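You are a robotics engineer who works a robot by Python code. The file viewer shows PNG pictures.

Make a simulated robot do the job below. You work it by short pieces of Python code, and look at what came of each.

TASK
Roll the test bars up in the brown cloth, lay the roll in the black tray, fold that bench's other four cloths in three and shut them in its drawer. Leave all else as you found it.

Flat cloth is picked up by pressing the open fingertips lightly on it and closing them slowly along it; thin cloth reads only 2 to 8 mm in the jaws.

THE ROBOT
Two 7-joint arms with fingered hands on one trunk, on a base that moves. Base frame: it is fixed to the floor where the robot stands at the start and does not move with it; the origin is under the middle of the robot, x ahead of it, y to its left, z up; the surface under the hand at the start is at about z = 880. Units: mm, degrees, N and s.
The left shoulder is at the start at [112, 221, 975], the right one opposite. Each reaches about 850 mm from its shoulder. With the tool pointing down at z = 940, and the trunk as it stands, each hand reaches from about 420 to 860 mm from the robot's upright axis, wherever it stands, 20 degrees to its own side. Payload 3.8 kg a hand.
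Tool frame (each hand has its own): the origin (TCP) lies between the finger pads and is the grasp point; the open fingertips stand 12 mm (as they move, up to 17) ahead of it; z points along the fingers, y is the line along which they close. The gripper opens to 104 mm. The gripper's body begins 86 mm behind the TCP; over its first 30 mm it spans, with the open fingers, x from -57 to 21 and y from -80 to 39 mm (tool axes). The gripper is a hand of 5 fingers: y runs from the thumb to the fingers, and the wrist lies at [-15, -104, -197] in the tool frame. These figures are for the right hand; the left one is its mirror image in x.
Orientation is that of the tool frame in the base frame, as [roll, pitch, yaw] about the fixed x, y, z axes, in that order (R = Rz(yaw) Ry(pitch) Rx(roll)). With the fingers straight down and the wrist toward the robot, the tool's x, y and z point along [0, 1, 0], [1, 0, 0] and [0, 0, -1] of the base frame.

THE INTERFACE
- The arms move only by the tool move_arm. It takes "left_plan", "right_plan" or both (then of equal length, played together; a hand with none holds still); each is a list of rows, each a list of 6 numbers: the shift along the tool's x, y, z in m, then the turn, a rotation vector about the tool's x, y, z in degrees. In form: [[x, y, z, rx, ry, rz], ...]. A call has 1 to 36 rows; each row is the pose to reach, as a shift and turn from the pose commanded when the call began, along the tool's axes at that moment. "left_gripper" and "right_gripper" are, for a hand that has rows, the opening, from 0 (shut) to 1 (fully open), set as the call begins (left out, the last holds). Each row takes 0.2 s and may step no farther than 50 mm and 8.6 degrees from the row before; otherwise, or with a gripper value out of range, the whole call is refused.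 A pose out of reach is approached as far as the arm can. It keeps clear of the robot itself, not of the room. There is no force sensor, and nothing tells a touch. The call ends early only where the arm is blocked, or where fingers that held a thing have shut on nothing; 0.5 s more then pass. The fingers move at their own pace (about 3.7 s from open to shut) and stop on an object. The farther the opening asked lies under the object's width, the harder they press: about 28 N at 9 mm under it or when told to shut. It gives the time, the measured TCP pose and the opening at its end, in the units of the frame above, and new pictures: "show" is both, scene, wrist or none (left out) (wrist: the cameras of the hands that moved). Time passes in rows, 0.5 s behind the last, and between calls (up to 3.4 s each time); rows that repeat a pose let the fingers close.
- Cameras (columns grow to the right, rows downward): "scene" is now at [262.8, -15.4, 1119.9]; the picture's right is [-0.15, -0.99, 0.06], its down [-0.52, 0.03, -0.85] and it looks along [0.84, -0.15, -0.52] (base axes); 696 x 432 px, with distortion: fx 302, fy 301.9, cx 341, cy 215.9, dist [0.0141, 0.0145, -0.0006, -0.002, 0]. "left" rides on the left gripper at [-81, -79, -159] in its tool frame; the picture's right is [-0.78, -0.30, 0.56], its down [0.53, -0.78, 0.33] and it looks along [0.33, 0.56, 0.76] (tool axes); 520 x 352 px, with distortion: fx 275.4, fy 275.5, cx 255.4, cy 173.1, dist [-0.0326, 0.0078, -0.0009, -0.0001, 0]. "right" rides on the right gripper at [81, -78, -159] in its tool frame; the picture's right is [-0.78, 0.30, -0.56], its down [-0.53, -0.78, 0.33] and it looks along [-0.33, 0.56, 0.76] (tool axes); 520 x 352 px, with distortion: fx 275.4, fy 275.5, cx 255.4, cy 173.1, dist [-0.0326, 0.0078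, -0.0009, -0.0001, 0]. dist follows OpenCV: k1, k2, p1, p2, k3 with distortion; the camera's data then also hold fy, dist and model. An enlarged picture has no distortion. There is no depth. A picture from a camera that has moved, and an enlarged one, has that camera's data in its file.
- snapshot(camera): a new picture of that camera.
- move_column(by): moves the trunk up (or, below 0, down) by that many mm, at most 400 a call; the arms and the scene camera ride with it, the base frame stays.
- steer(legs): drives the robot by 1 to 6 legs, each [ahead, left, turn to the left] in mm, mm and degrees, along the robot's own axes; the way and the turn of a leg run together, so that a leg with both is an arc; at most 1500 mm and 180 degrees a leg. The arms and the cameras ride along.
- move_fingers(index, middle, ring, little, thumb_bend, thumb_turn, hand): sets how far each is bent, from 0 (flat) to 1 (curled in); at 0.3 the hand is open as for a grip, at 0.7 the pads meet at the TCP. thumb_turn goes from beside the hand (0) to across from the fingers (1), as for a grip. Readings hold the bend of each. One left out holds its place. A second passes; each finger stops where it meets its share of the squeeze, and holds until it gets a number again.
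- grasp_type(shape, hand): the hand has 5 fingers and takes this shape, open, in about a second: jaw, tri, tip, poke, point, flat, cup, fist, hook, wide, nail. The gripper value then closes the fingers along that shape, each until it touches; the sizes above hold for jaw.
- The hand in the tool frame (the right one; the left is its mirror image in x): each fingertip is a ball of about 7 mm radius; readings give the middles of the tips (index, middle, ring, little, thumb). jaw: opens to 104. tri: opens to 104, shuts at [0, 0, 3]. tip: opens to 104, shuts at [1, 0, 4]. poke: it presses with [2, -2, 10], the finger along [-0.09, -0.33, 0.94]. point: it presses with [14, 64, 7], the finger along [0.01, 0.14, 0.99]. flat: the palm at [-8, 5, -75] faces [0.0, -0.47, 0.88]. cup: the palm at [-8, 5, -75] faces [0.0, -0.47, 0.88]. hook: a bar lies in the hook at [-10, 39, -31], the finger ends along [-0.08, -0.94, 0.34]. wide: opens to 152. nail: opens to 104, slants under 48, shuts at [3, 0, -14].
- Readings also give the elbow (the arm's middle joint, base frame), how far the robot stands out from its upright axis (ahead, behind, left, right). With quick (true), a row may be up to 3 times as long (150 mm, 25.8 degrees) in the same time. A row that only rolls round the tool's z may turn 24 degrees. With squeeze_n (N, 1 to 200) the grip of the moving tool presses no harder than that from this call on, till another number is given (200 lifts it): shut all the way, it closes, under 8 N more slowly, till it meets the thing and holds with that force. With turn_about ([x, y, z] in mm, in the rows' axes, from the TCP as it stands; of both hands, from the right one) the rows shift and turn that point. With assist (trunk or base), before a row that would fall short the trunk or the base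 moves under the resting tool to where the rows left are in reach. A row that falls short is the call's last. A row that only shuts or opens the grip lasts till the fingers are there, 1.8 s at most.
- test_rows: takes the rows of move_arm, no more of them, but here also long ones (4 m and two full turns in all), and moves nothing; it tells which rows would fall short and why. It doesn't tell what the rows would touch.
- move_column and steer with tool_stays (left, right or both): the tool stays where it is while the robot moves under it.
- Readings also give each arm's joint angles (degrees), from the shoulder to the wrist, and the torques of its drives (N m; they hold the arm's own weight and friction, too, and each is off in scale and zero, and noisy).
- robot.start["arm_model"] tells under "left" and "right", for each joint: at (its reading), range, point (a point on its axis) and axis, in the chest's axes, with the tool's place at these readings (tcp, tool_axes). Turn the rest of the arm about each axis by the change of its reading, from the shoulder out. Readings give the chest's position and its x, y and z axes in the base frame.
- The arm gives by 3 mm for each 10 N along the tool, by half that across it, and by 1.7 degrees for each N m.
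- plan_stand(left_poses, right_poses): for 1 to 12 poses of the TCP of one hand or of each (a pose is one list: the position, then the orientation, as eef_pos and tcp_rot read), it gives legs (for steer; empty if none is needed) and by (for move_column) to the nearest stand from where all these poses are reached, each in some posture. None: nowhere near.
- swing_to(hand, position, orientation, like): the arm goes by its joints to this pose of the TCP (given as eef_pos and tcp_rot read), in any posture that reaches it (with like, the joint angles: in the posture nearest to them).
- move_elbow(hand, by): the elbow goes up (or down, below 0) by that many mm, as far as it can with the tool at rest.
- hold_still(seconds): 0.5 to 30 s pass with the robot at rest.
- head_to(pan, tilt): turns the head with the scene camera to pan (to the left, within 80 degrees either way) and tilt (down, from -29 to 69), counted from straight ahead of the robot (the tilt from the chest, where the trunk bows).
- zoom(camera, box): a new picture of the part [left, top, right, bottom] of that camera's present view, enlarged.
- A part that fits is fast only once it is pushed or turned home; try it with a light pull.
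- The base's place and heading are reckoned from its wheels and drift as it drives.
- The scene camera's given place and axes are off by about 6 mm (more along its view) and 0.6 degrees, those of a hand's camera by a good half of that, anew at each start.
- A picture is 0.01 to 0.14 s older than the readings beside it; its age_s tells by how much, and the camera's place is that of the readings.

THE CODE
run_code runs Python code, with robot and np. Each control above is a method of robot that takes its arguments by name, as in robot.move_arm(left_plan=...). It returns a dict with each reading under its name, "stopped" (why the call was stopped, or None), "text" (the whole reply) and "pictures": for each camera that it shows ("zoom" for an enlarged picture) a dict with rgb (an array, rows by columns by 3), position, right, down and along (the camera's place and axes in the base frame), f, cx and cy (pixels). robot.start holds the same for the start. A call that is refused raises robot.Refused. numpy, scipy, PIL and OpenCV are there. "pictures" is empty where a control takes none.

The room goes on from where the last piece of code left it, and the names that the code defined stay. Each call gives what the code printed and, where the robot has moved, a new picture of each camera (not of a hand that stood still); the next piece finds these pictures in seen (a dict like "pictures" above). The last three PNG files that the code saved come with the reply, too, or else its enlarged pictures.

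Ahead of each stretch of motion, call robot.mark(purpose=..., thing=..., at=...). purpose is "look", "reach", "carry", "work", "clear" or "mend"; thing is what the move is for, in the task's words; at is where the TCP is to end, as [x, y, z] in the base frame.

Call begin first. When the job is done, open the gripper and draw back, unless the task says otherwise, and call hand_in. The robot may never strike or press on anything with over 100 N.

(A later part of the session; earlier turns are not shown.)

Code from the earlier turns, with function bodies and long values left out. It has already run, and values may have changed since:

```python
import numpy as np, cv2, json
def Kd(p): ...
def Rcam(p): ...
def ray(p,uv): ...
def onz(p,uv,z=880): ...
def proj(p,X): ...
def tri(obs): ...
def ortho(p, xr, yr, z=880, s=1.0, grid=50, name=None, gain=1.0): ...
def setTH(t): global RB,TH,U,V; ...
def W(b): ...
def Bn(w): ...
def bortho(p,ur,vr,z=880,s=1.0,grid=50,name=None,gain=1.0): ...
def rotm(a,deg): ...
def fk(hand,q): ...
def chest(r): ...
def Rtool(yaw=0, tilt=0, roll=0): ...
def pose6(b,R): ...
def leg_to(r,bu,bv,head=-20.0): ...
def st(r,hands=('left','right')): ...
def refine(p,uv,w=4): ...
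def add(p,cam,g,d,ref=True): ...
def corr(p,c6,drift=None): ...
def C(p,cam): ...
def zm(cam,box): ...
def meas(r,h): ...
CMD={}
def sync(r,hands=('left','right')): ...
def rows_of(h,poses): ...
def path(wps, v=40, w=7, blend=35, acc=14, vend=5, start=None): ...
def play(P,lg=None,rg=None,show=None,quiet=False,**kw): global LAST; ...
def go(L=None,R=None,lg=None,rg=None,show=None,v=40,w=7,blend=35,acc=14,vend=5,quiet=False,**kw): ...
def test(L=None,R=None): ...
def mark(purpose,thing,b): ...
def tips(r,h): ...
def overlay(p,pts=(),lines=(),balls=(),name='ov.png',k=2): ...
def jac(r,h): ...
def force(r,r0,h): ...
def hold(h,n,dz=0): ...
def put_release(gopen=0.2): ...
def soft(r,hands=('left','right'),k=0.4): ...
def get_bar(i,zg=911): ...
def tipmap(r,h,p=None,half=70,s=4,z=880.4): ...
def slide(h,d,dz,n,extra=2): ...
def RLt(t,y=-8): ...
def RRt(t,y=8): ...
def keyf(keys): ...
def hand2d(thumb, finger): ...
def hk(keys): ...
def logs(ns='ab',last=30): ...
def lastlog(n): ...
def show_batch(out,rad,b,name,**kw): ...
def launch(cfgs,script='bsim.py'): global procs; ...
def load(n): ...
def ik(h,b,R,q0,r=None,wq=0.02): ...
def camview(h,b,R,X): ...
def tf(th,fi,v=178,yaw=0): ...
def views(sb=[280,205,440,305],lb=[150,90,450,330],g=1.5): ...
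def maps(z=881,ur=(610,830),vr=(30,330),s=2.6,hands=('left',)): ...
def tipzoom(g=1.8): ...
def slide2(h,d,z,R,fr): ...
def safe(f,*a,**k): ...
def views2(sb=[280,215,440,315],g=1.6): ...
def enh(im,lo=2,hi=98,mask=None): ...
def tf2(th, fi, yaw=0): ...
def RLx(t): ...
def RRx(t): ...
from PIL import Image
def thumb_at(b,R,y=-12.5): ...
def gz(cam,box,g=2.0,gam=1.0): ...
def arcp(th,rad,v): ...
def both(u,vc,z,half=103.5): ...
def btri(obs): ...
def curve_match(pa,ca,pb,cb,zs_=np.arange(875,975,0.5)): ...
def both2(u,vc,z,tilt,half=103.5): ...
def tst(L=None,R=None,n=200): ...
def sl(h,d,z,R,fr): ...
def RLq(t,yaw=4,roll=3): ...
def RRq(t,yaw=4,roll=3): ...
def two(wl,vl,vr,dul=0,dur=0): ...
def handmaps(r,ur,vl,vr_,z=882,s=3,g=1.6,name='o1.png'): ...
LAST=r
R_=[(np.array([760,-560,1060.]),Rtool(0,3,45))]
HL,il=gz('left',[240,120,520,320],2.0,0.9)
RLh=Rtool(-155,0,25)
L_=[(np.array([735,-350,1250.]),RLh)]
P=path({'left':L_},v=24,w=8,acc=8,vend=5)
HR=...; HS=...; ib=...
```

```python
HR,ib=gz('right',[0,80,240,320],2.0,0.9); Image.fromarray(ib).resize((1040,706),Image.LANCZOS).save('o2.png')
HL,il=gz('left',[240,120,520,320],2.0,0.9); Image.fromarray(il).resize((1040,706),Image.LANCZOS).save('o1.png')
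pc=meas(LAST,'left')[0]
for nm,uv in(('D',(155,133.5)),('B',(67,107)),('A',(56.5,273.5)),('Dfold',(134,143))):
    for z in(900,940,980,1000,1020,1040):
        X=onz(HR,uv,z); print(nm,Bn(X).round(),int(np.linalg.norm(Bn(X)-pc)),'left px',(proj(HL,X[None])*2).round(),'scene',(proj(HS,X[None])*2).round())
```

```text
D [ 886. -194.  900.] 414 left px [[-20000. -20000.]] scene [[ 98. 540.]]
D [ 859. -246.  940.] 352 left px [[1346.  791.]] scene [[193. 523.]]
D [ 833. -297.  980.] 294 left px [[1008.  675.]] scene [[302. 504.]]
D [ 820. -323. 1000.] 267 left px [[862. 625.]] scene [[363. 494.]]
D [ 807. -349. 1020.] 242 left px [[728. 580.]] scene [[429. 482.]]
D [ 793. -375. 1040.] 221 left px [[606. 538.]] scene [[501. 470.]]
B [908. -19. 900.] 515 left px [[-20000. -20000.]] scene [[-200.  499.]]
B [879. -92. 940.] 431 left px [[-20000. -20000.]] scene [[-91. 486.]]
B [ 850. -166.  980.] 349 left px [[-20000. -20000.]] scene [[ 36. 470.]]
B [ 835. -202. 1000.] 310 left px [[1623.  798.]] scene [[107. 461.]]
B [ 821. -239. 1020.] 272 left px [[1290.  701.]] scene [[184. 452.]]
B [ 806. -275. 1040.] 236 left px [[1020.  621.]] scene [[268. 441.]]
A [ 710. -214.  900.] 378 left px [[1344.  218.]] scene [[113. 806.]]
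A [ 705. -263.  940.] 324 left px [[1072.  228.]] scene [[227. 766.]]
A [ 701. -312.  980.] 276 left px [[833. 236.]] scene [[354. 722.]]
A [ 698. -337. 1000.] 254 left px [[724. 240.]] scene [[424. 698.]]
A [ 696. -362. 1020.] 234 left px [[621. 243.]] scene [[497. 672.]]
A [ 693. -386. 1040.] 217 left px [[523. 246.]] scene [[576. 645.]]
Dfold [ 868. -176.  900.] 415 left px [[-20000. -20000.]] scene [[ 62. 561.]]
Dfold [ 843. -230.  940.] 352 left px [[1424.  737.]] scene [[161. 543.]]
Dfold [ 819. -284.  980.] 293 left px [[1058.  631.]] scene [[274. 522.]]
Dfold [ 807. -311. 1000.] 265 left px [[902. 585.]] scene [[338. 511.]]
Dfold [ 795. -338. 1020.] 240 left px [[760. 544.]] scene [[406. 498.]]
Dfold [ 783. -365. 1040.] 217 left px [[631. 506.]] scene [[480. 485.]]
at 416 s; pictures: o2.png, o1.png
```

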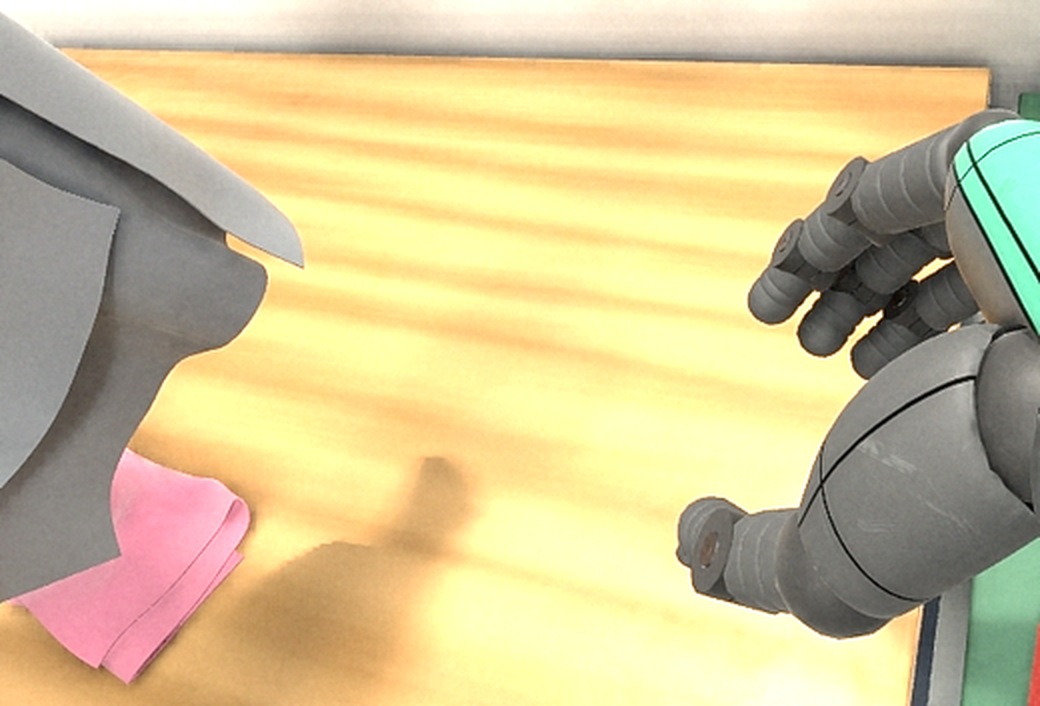

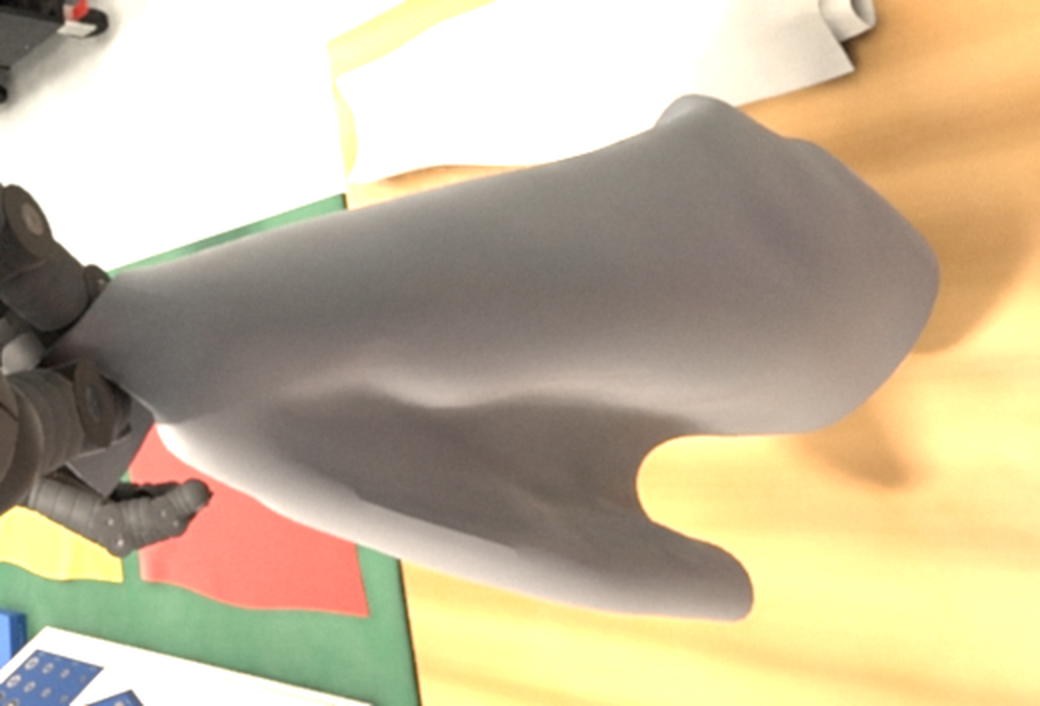

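```python
HR0=HR
RRside=Rtool(-20,0,74)
pre=np.array([777,-438,1052.])
P=path({'right':[(pre,RRside)]},v=26,w=7,acc=10,vend=5)
if tst(R=P['right'],n=300):
    mark('reach','grey cloth',[803,-350,1035])
    r=safe(play,P,rg=0.36)
    HR,ib=gz('right',[0,40,360,290],2.0,0.9); Image.fromarray(ib).resize((1040,706),Image.LANCZOS).save('o2.png')
    HL,il=gz('left',[240,120,520,320],2.0,0.9); Image.fromarray(il).resize((1040,706),Image.LANCZOS).save('o1.png')
```

```text
['every row is in reach']
right t 418.1 at [ 775.3 -439.8 1051.8] err [-1.7 -1.8 -0.2] rot err [-0.1  0.1 -0. ] open 35.0 q [21, 72, -40, 110, 165, 0, -18]
at 418 s; pictures: scene, right, o2.png, o1.png
```

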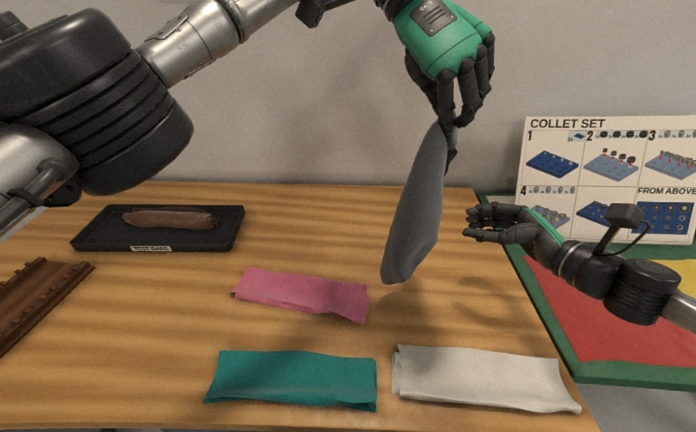

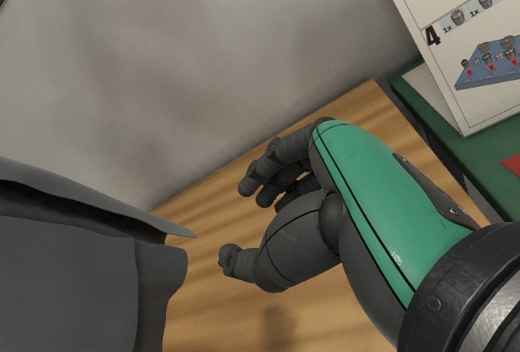

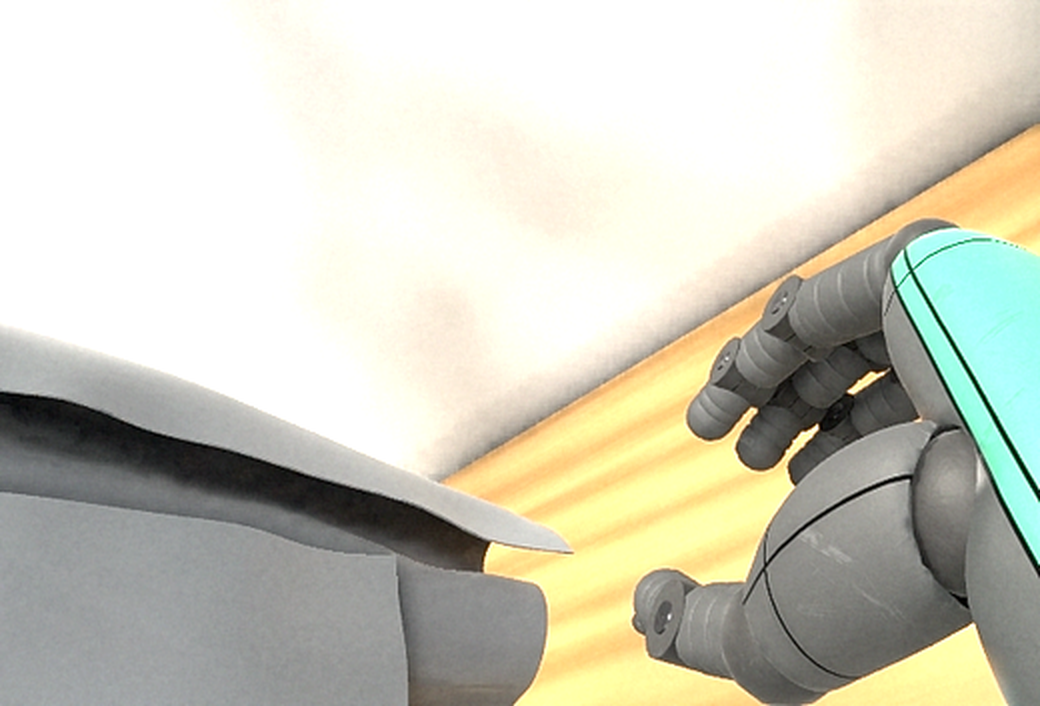

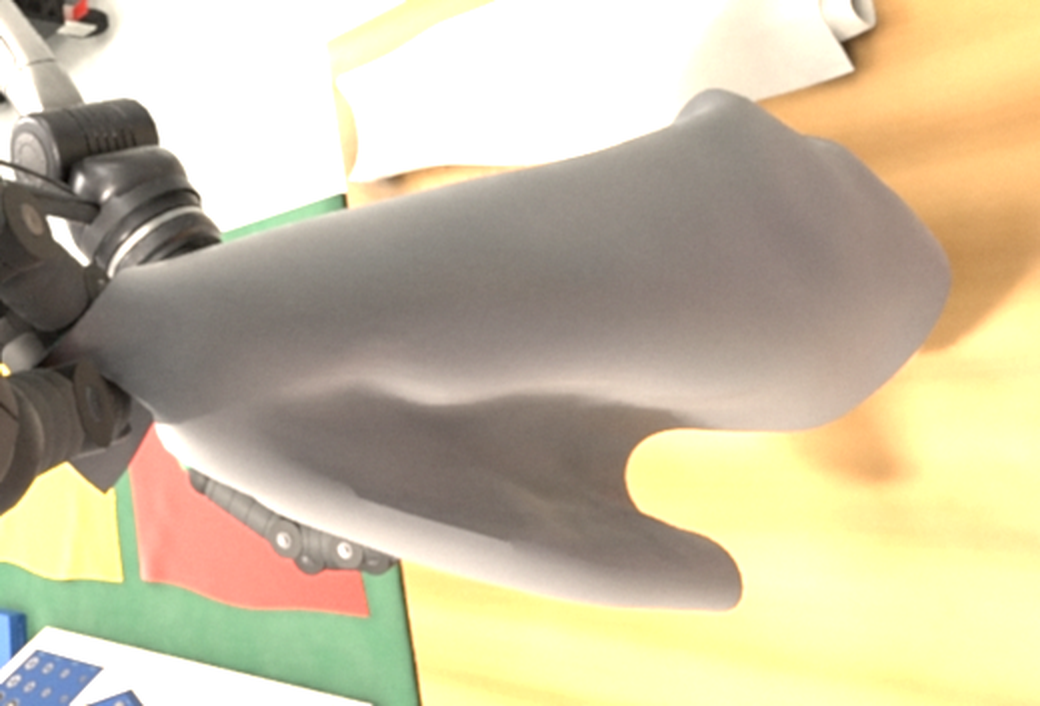

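```python
st(LAST)
D_=btri([(HR0,(152,133.5)),(HR,(286.5,276))]); B_=btri([(HR0,(60,104)),(HR,(198,278))]); print('D',D_,'B',B_)
print('D edge',curve_match(HR,[(243,270),(220,256),(160,233),(100,222)],HR0,[(152,133.5),(115,116),(90,94),(45,66),(0,47)],zs_=np.arange(980,1200,0.5)))
print('D bottom/fold',btri([(HR0,(113,117)),(HR,(243,272))]))
print('lobe',btri([(HR0,(133,137)),(HR,(272,298))]))
print(np.linalg.norm(D_[0]-pc),np.linalg.norm(B_[0]-pc))
```

```text
t 418.1 stop None base [ 249.4 -231.8] -19.7 chest z 1271.9
left [ 732.4 -352.1 1251. ] y [-0.91 -0.42  0.  ] z [ 0.18 -0.39 -0.9 ] open 0.0 q [101.8, -2.1, -71.0, 41.3, 126.4, -98.8, -108.8] elb [ 551.  -53. 1330.]
right [ 775.3 -439.8 1051.8] y [ 0.94 -0.34 -0.  ] z [ 0.33  0.9  -0.28] open 35.0 q [20.8, 72.3, -40.4, 109.8, 165.0, -0.1, -18.1] elb [ 326. -730. 1177.]
D (array([ 789.9, -378.7, 1045.3]), ([0.5, 0.5],)) B (array([ 771.7, -359.4, 1089.2]), ([0.5, 0.5],))
D edge [[ 7.8580e+02 -3.6660e+02  1.0685e+03  0.0000e+00]
 [ 7.8340e+02 -3.6940e+02  1.0865e+03  2.0000e-01]
 [ 7.7310e+02 -3.7370e+02  1.1215e+03  2.0000e-01]
 [ 7.6040e+02 -3.7710e+02  1.1455e+03  2.8000e+01]]
D bottom/fold (array([ 782.9, -369.7, 1068.7]), ([1.1, 1.1],))
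lobe (array([ 793.2, -348.1, 1030.6]), ([0.9, 0.9],))
215.55693293367673 166.9849273121384
at 418 s; pictures: none, as the robot has not moved
```

```python
tg=np.array([798,-366,1051.])
P=path({'right':[(tg-22*RRside[:,2]+[2,0,-4],RRside)]},v=18,acc=8,vend=5)
tst(R=P['right']+[(tg,RRside)],n=300)
r=safe(play,P,rg=0.28)
HR,ib=gz('right',[90,140,330,302],2.0,0.9); Image.fromarray(ib).resize((1040,706),Image.LANCZOS).save('o2.png')
print(tips(r,'right').round(0).tolist())
```

```text
['every row is in reach']
right t 419.7 at [ 790.7 -386.8 1053.1] err [-2.1 -0.9  0. ] rot err [ 0.   0.1 -0. ] open 27.6 q [44, 68, -66, 110, 153, 9, -4]
[[813.0, -390.0, 1057.0], [811.0, -394.0, 1041.0], [809.0, -401.0, 1027.0], [805.0, -417.0, 1016.0], [772.0, -377.0, 1053.0]]
at 420 s; pictures: scene, right, o2.png
```

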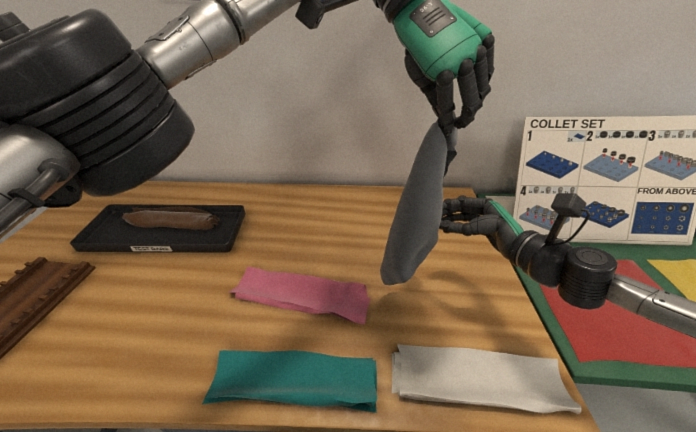

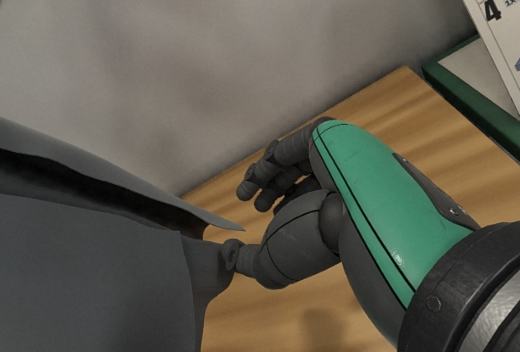

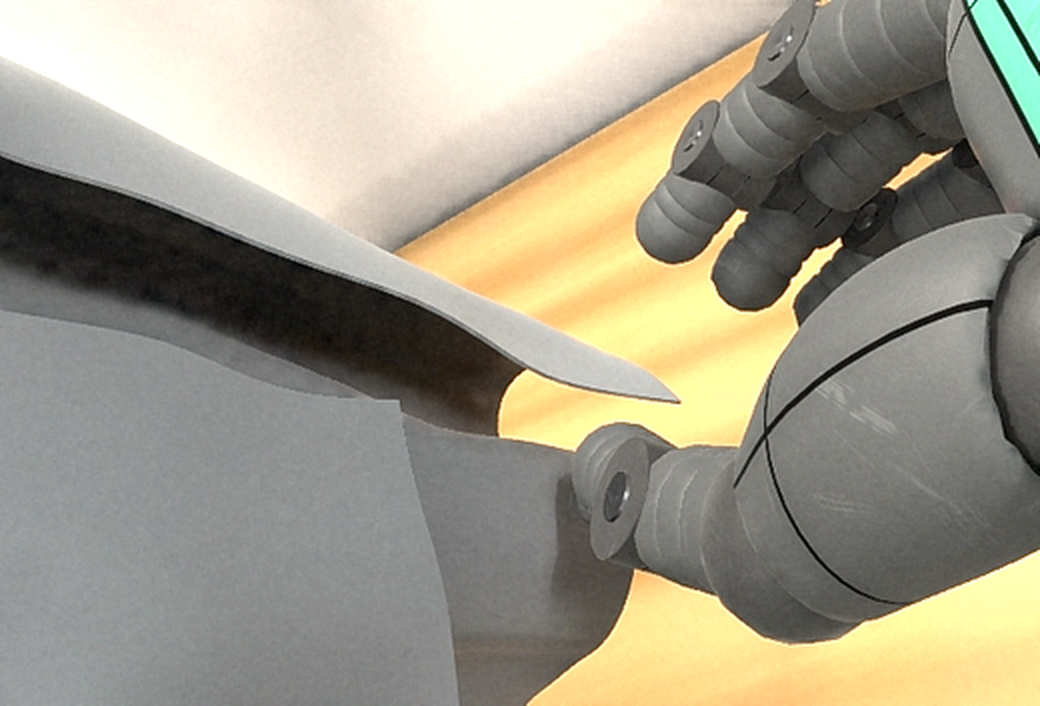

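```python
HR1=HR
print('tip',btri([(HR0,(152,133.5)),(HR1,(340,201))]))
r=safe(go,R=[(np.array([798,-365,1054.]),RRside)],v=12,acc=7,vend=4)
HR,ib=gz('right',[140,160,320,282],2.0,0.9); Image.fromarray(ib).resize((1040,706),Image.LANCZOS).save('o2.png')
p,R=meas(r,'right')
for nm,t in(('tcp',[0,0,3]),('index',[6,0,4]),('middle',[-11,0,4])):
    X=W(p+R@np.array(t,float)); print(nm,(p+R@np.array(t,float)).round(1),proj(HR,X[None])*2)
```

```text
tip (array([ 791.5, -375.8, 1042.4]), ([0.1, 0.1],))
right t 421.1 at [ 795.6 -365.9 1054.4] err [-2.4 -0.9  0.4] rot err [ 0.   0.1 -0. ] open 27.9 q [53, 66, -75, 110, 152, 12, 0]
tcp [ 796.6 -363.2 1053.6] [[623.46069841 362.60658927]]
index [ 797.5 -360.8 1059.1] [[580.42256595 340.7855666 ]]
middle [ 795.9 -365.2 1042.7] [[687.83182059 405.64883756]]
at 421 s; pictures: scene, right, o2.png
```

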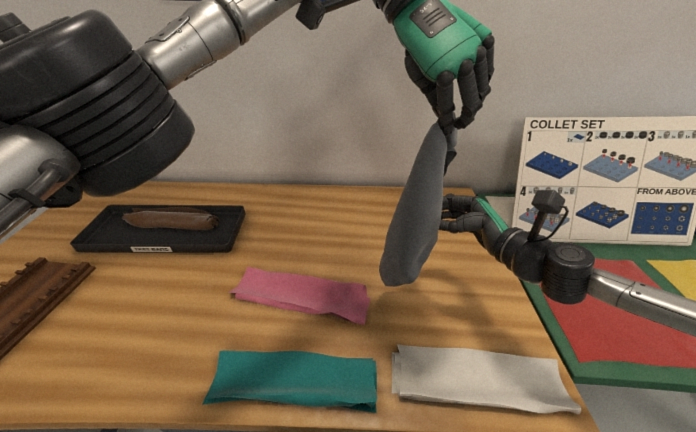

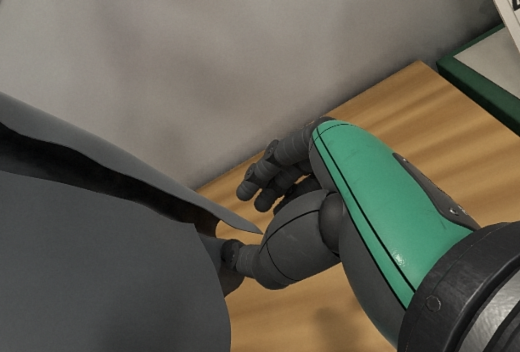

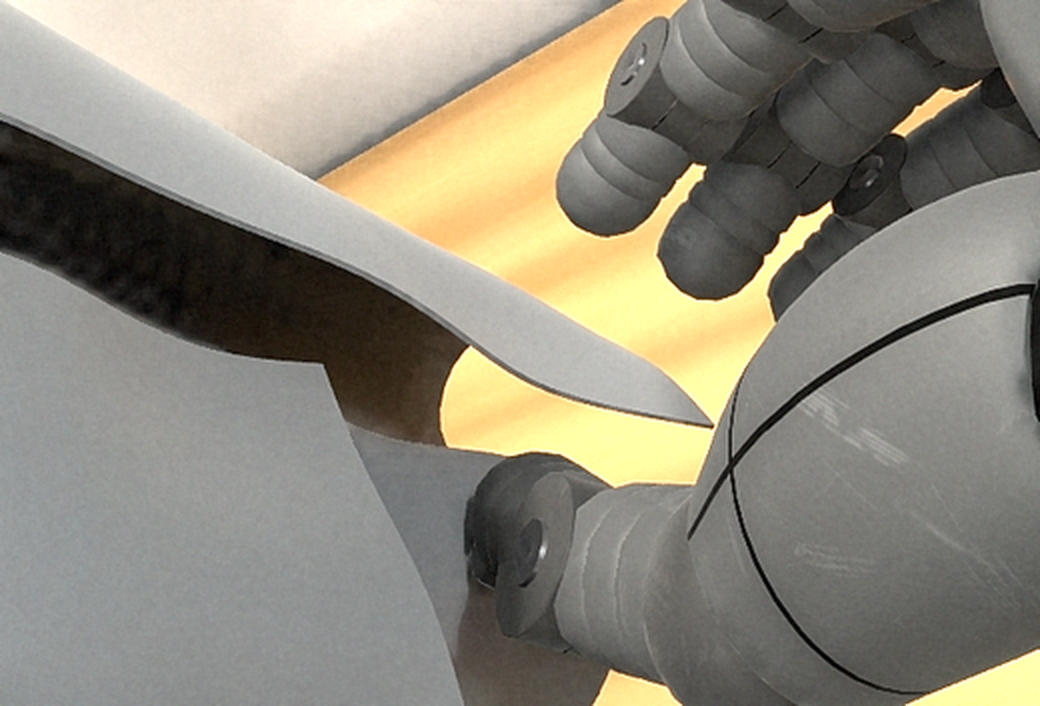

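```python
print(proj(HR,W(np.array([791.5,-375.8,1042.4]))[None])*2)
p0=CMD['right'][0]; tg=p0+6*RRside[:,2]+np.array([1,0,5])
mark('work','grey cloth',tg)
r=safe(play,{'right':[(p0+(tg-p0)*f,RRside) for f in(0.6,1,1,1,1)]},rg=0,squeeze_n=12)
print(r['right_opening'],np.array(r['right_fingertips']).round(0).tolist())
HR,ib=gz('right',[140,160,320,282],2.0,0.9); Image.fromarray(ib).resize((1040,706),Image.LANCZOS).save('o2.png')
```

```text
[[760.73099132 407.68631789]]
right t 422.7 at [ 798.7 -360.4 1057.3] err [-2.3 -0.8 -0. ] rot err [ 0.   0.1 -0. ] open 0.0 q [57, 66, -79, 109, 151, 13, 2]
0.0 [[7.0, 5.0, 5.0], [-12.0, 1.0, 5.0], [-26.0, 0.0, 0.0], [-44.0, 4.0, -12.0], [0.0, -7.0, 4.0]]
at 423 s; pictures: scene, right, o2.png
```

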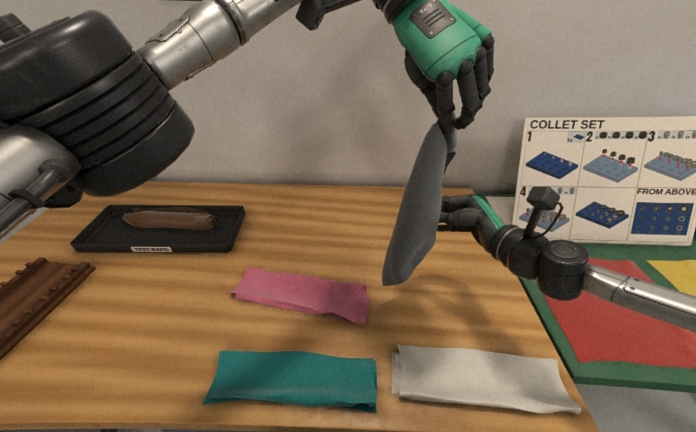

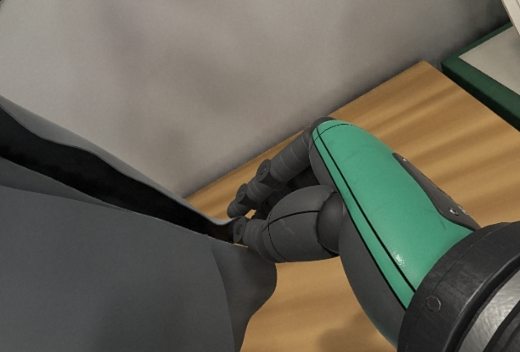

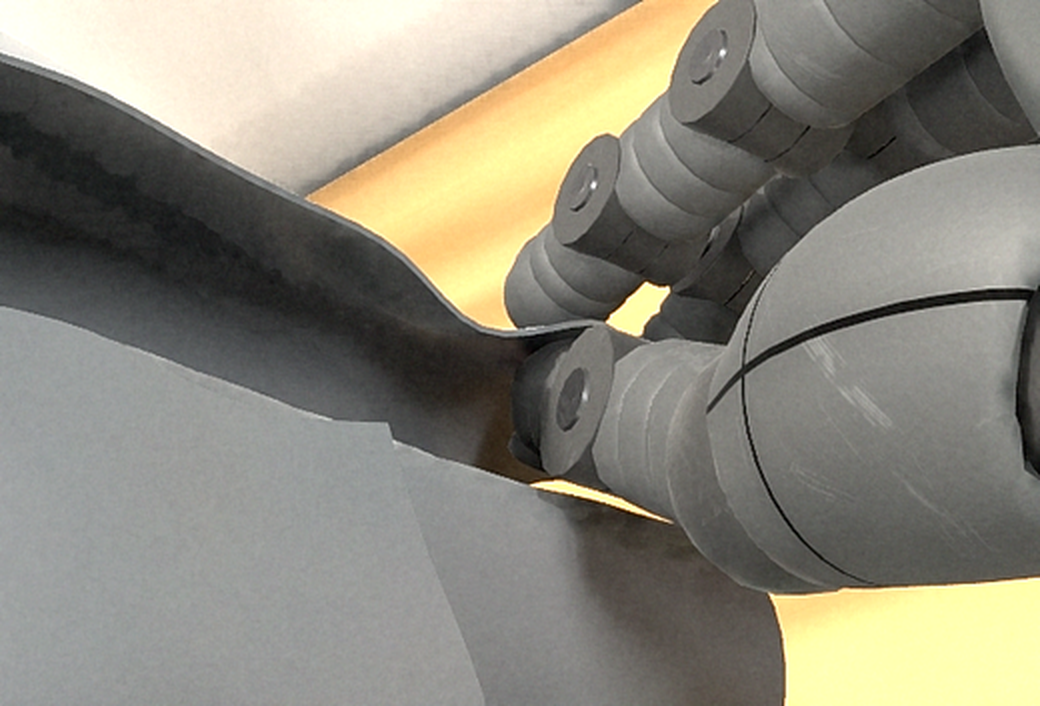

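```python
RLc=Rtool(-128,0,36); RRc=Rtool(-5,0,32)
L_=[(np.array([770,-335,1235.]),Rtool(-142,0,30)),(np.array([815,-325,1175.]),RLc)]
R_=[(np.array([805,-470,1095.]),Rtool(-12,0,55)),(np.array([815,-525,1175.]),RRc)]
P=path({'left':L_,'right':R_},v=22,w=5,acc=8,vend=5,blend=40); print(len(P['left']),[int(np.linalg.norm(a[0]-b[0])) for a,b in zip(P['left'],P['right'])])
ok=tst(P['left'],P['right'],n=400)
```

```text
13 [200, 195, 190, 188, 188, 188, 187, 184, 182, 184, 191, 197, 200]
    ['every row is in reach']
at 425 s; pictures: scene
```

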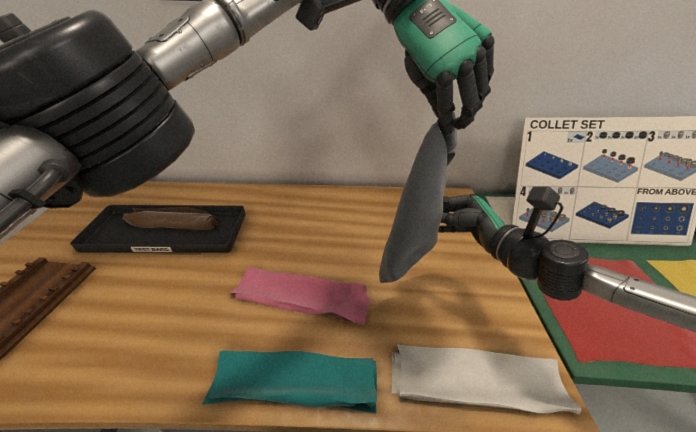

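```python
mark('work','grey cloth',[815,-525,1175])
r=safe(play,P)
for h in('left','right'): print(h,r[h+'_opening'],np.array(r[h+'_fingertips']).round(0).tolist())
HS,ia=gz('scene',[330,110,630,310],2.2,0.9); Image.fromarray(ia).resize((1392,868),Image.LANCZOS).save('o1.png')
```

```text
left t 427.6 at [ 812.7 -327.7 1176. ] err [-2.3 -2.7  1. ] rot err [-0.1  0.1 -0. ] open 0.0 q [92, 15, -76, 63, 118, -66, -97]
right t 427.6 at [ 812.7 -525.7 1174.8] err [-2.3 -0.7 -0.2] rot err [0.2 0.2 0. ] open 0.0 q [136, 67, -135, 93, 118, -40, 30]
left 0.0 [[-6.0, 3.0, 3.0], [12.0, 4.0, 5.0], [28.0, 0.0, 0.0], [42.0, 1.0, -12.0], [2.0, -5.0, 3.0]]
right 0.0 [[8.0, 5.0, 5.0], [-11.0, 1.0, 4.0], [-27.0, -1.0, 1.0], [-43.0, 2.0, -12.0], [0.0, -4.0, 2.0]]
at 428 s; pictures: scene, right, left, o1.png
```

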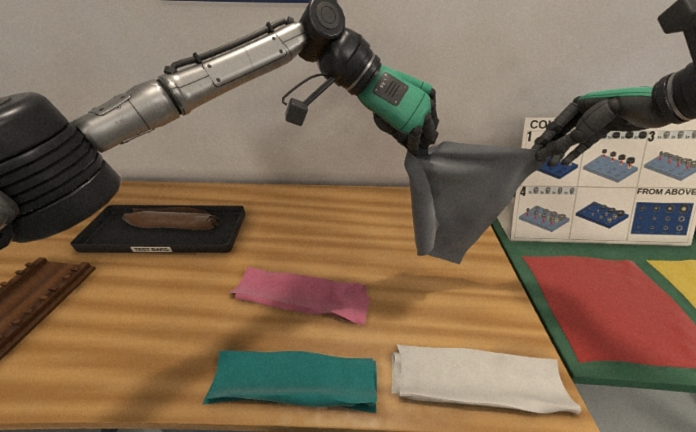

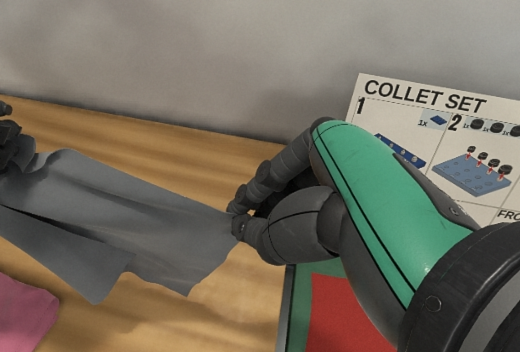

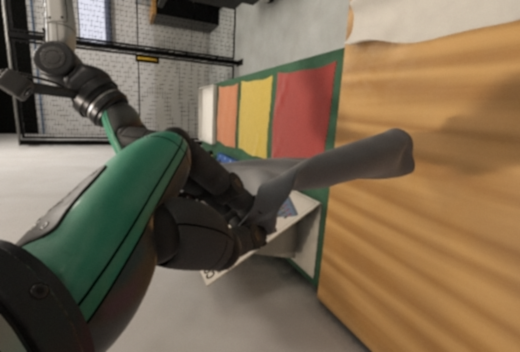

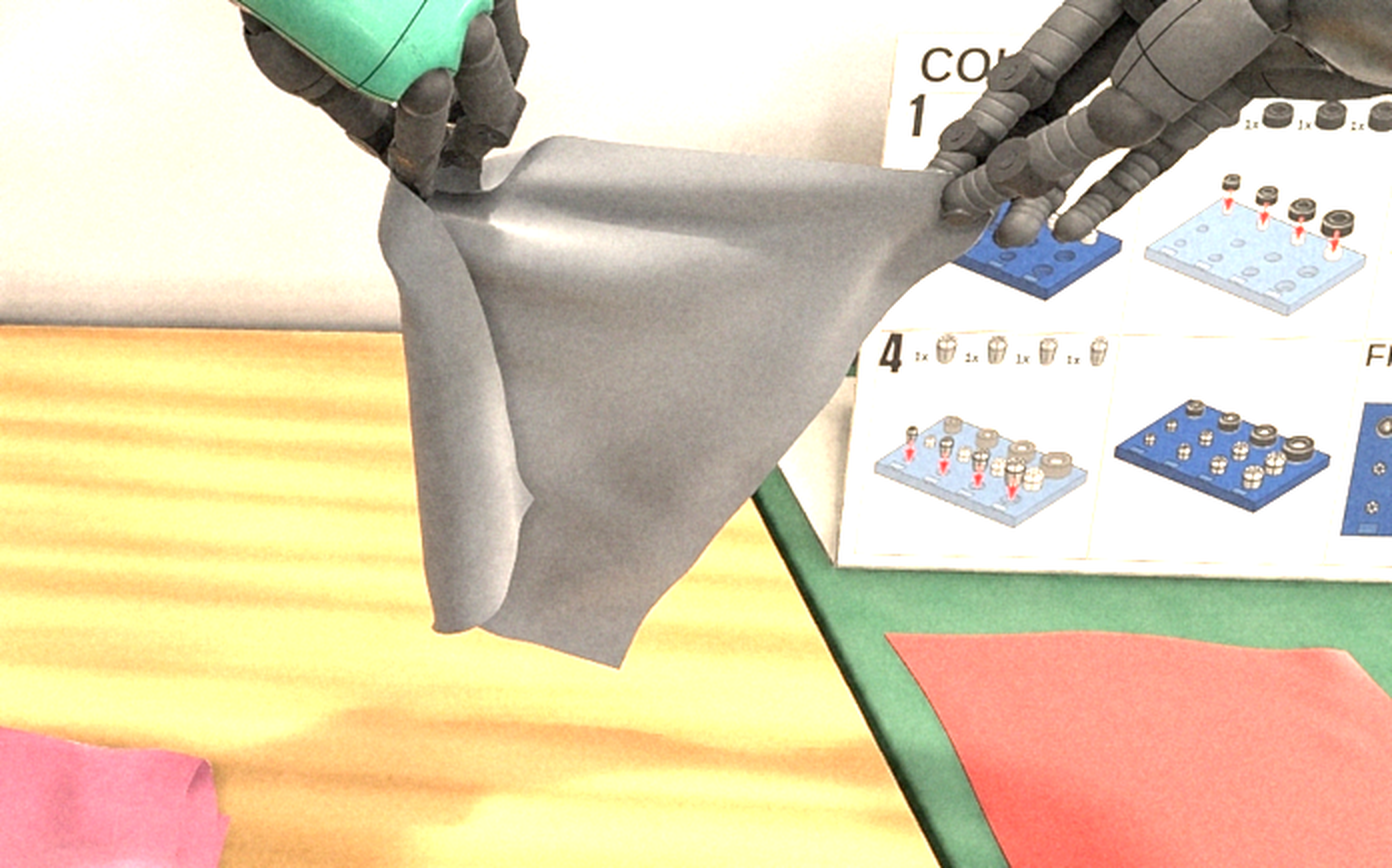

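```python
a,ia=gz('scene',[385,115,475,175],2.6,0.9); Image.fromarray(ia).save('o1.png')
a,ia=gz('left',[215,160,345,250],2.6,0.9); b,ib=gz('right',[0,110,150,220],2.6,0.9); Image.fromarray(np.hstack([ia,ib])).save('o2.png')
for yw,rl in((-160,70),(-170,85),(-150,85)):
    P=path({'left':[(np.array([800,-325,1175.]),Rtool(yw,0,rl))]},v=22,w=7,acc=8,vend=5); print(yw,rl); tst(P['left'],n=300)
```

```text
-160 70
    ['every row is in reach']
-170 85
    ['every row is in reach']
-150 85
    ['every row is in reach']
at 432 s; pictures: scene, o1.png, o2.png
```

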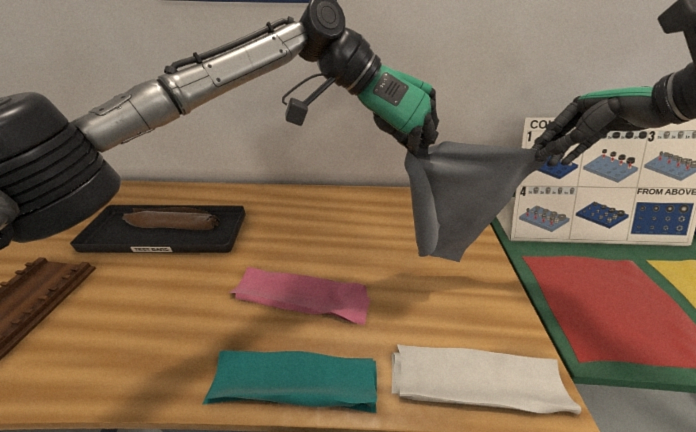

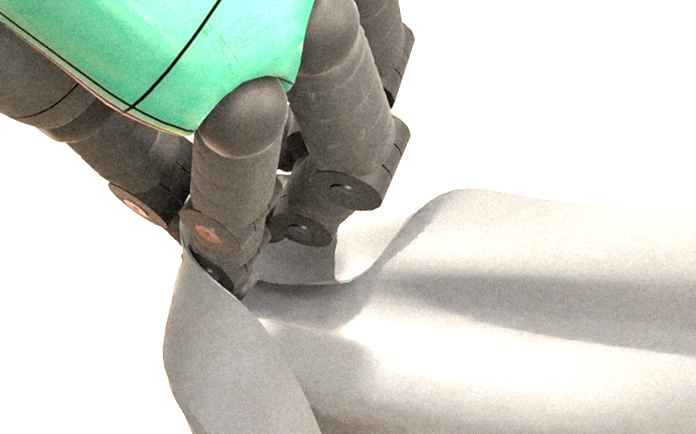

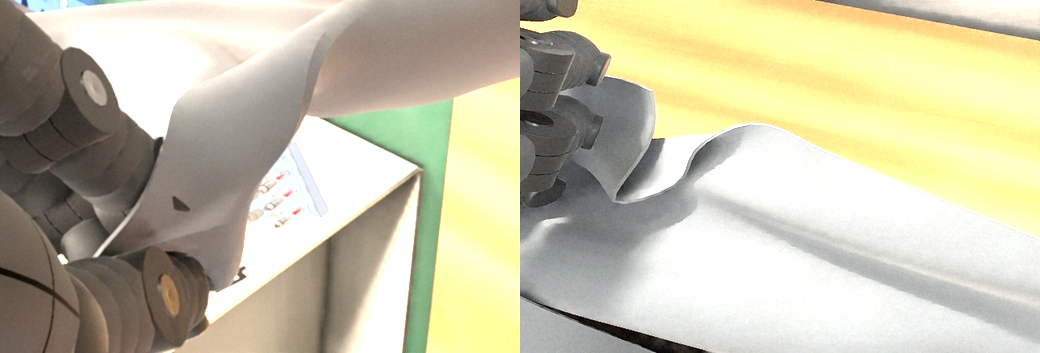

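```python
RLc=Rtool(-165,0,92)
P=path({'left':[(np.array([795,-325,1185.]),RLc)],'right':[(np.array([800,-527,1185.]),Rtool(-3,0,22))]},v=22,w=7,acc=8,vend=5)
if tst(P['left'],P['right'],n=300):
    r=safe(play,P)
    for h in('left','right'): print(h,r[h+'_opening'],np.array(r[h+'_fingertips']).round(0).tolist())
    HS,ia=gz('scene',[330,110,630,310],2.2,0.9); Image.fromarray(ia).resize((1392,868),Image.LANCZOS).save('o1.png')
```

```text
['every row is in reach']
left t 438.2 at [ 792.5 -327.2 1186.1] err [-2.5 -2.2  1.1] rot err [-0.2  0.1  0.1] open 0.0 q [66, 10, -46, 49, 136, -86, -172]
right t 438.2 at [ 797.4 -528.3 1185.1] err [-2.6 -1.3  0.1] rot err [-0.  -0.1  0.1] open 0.0 q [133, 69, -125, 97, 103, -50, 35]
left 0.0 [[-6.0, 3.0, 3.0], [13.0, 3.0, 4.0], [28.0, 0.0, 0.0], [42.0, 1.0, -12.0], [4.0, -6.0, 3.0]]
right 0.0 [[8.0, 5.0, 5.0], [-11.0, 1.0, 4.0], [-27.0, -1.0, 1.0], [-43.0, 2.0, -12.0], [0.0, -4.0, 2.0]]
at 438 s; pictures: scene, right, left, o1.png
```

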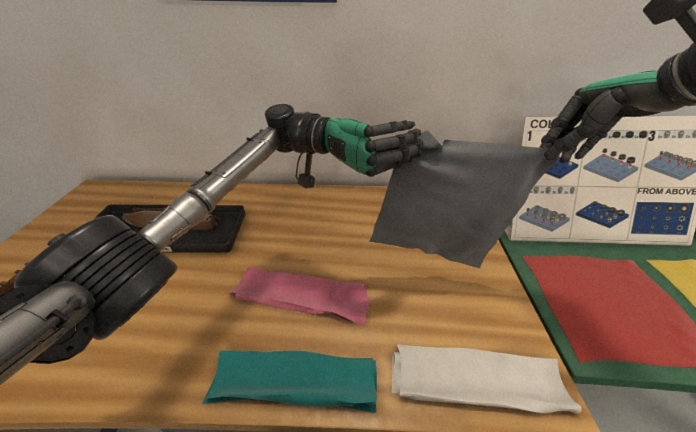

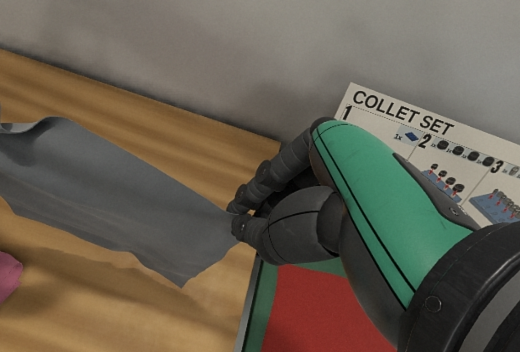

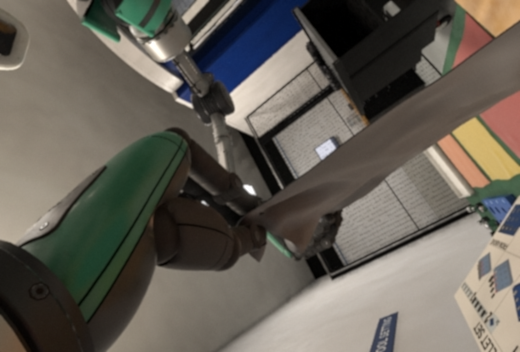

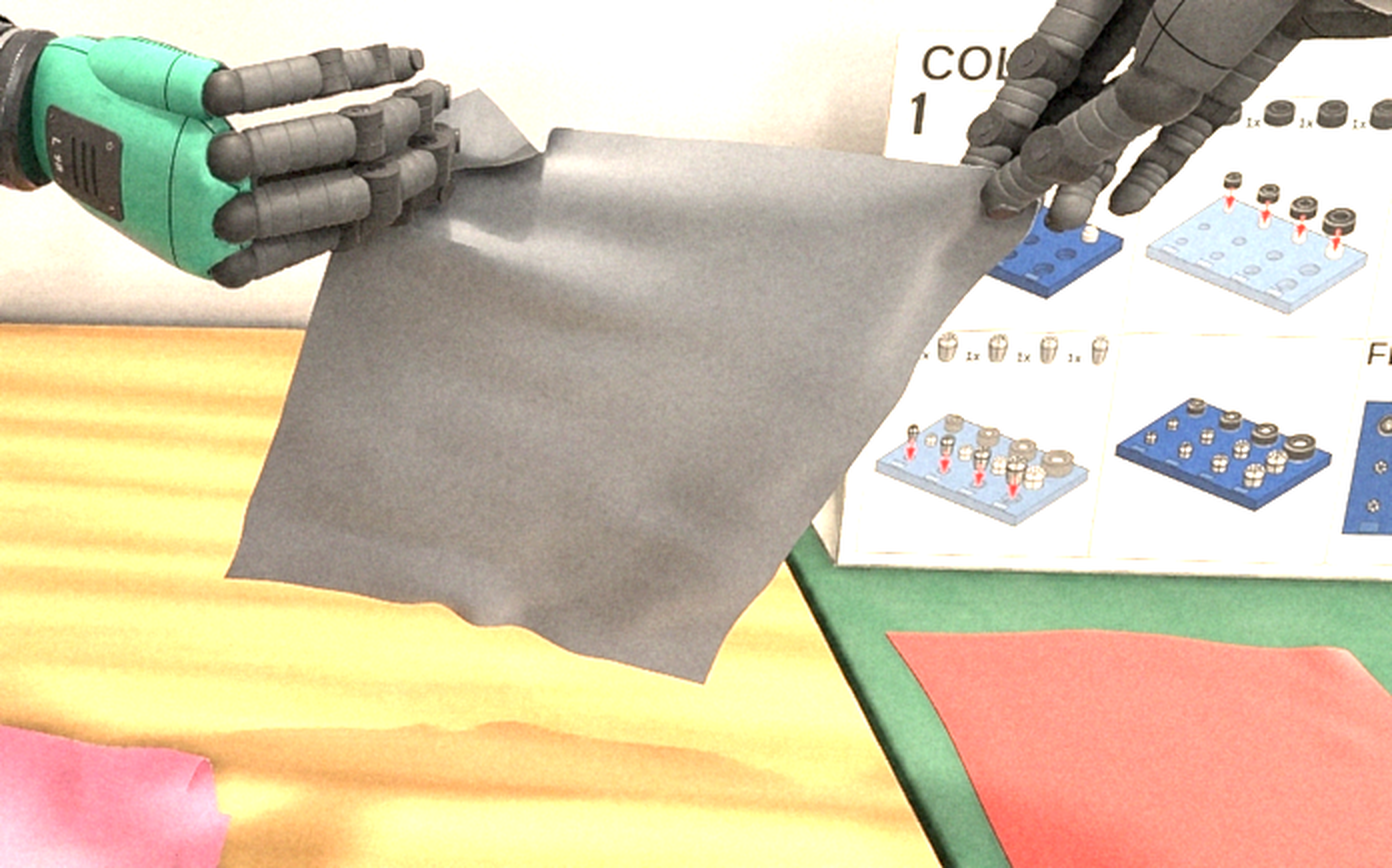

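```python
HS,ia=gz('scene',[330,110,630,310],2.2,0.9); HR,ib=gz('right',[0,90,300,310],2.0,0.9); Image.fromarray(ib).resize((1040,706),Image.LANCZOS).save('o2.png'); Image.fromarray(ia).resize((1392,868),Image.LANCZOS).save('o1.png')
```

```text
at 442 s; pictures: o2.png, o1.png
```

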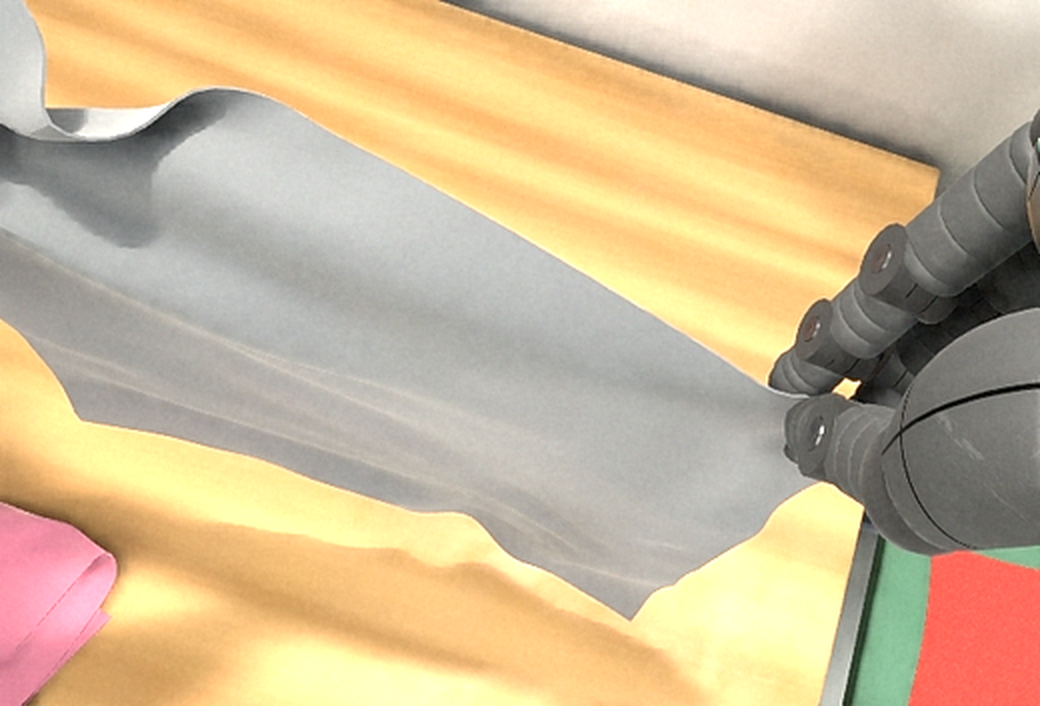

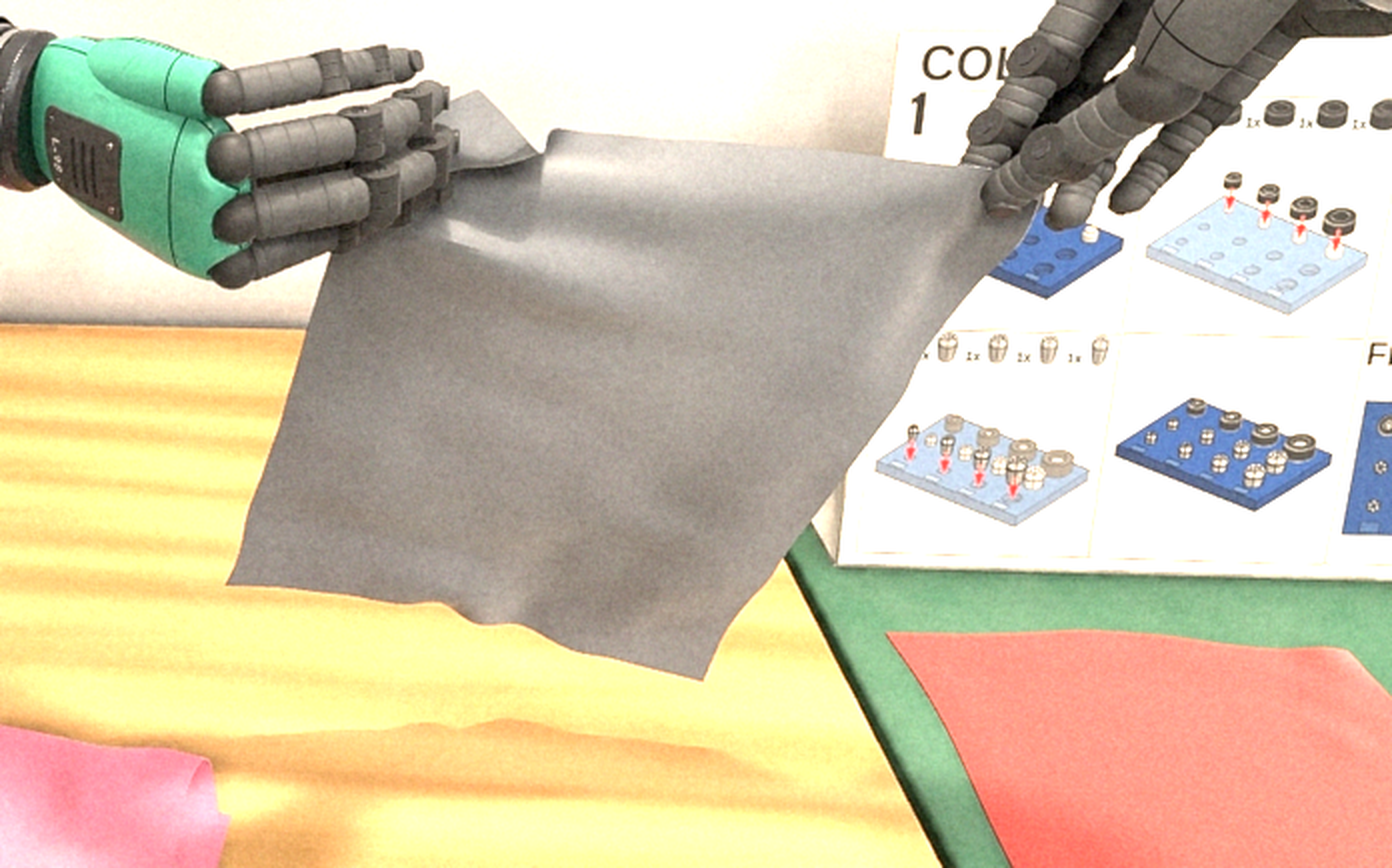

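```python
Bc=btri([(HS,(113,292)),(HR,(40,210))]); Ac=btri([(HS,(351.5,340)),(HR,(316,310))]); print('B',Bc,'A',Ac, np.linalg.norm(Bc[0]-Ac[0]))
print('mid',btri([(HS,(220,301)),(HR,(232,257))]))
print('A-D',np.linalg.norm(Ac[0]-meas(LAST,'right')[0]),'B-C',np.linalg.norm(Bc[0]-meas(LAST,'left')[0]))
```

```text
B (array([ 782.5, -260.2,  975.6]), ([0.7, 0.7],)) A (array([ 782.6, -489.4,  926.2]), ([0.2, 0.2],)) 234.4632380566301
mid (array([ 813.8, -383.7,  924.2]), ([16.5, 16.5],))
A-D 262.22933842050475 B-C 221.12607043309086
at 442 s; pictures: none, as the robot has not moved
```

```python
def RR_(roll,tilt=0): return Rtool(0,tilt,roll)
L0=[(np.array([668,-322,1120.]),Rtool(-160,0,88))]; R0_=[(np.array([668,-533,1162.]),RR_(15))]
L1=[(np.array([672,-322,1106.]),Rtool(-160,0,88)),(np.array([696,-322,1095.]),Rtool(-160,0,88)),(np.array([755,-322,1036.]),Rtool(-158,0,86)),(np.array([815,-322,976.]),Rtool(-143,0,62)),(np.array([868,-322,924.]),Rtool(-122,0,40)),(np.array([882,-322,910.]),Rtool(-116,0,34))]
R1=[(np.array([672,-533,1148.]),RR_(15)),(np.array([696,-533,1137.]),RR_(15)),(np.array([755,-533,1078.]),RR_(13)),(np.array([815,-533,1018.]),RR_(10)),(np.array([872,-533,960.]),RR_(7)),(np.array([915,-533,908.]),RR_(5))]
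P0=path({'left':L0,'right':R0_},v=22,w=6,acc=5,vend=3); tst(P0['left'],P0['right'],n=300)
P1=path({'left':L1,'right':R1},v=20,w=6,acc=6,vend=4,blend=15,start={'left':L0[0],'right':R0_[0]}); print(len(P0['left']),len(P1['left']))
tst(P0['left'][1::2]+P1['left'],P0['right'][1::2]+P1['right'],n=400)
```

```text
['every row is in reach']
11 22
    ['left hand would fall short: row 27 (row 27: the arm is stretched; short by 3.0 mm and 1.0 degrees; the last pose is in reach with the trunk moved by -150.0 mm; with assist the robot looks for a place from which the rows are in reach)']
at 446 s; pictures: scene
```

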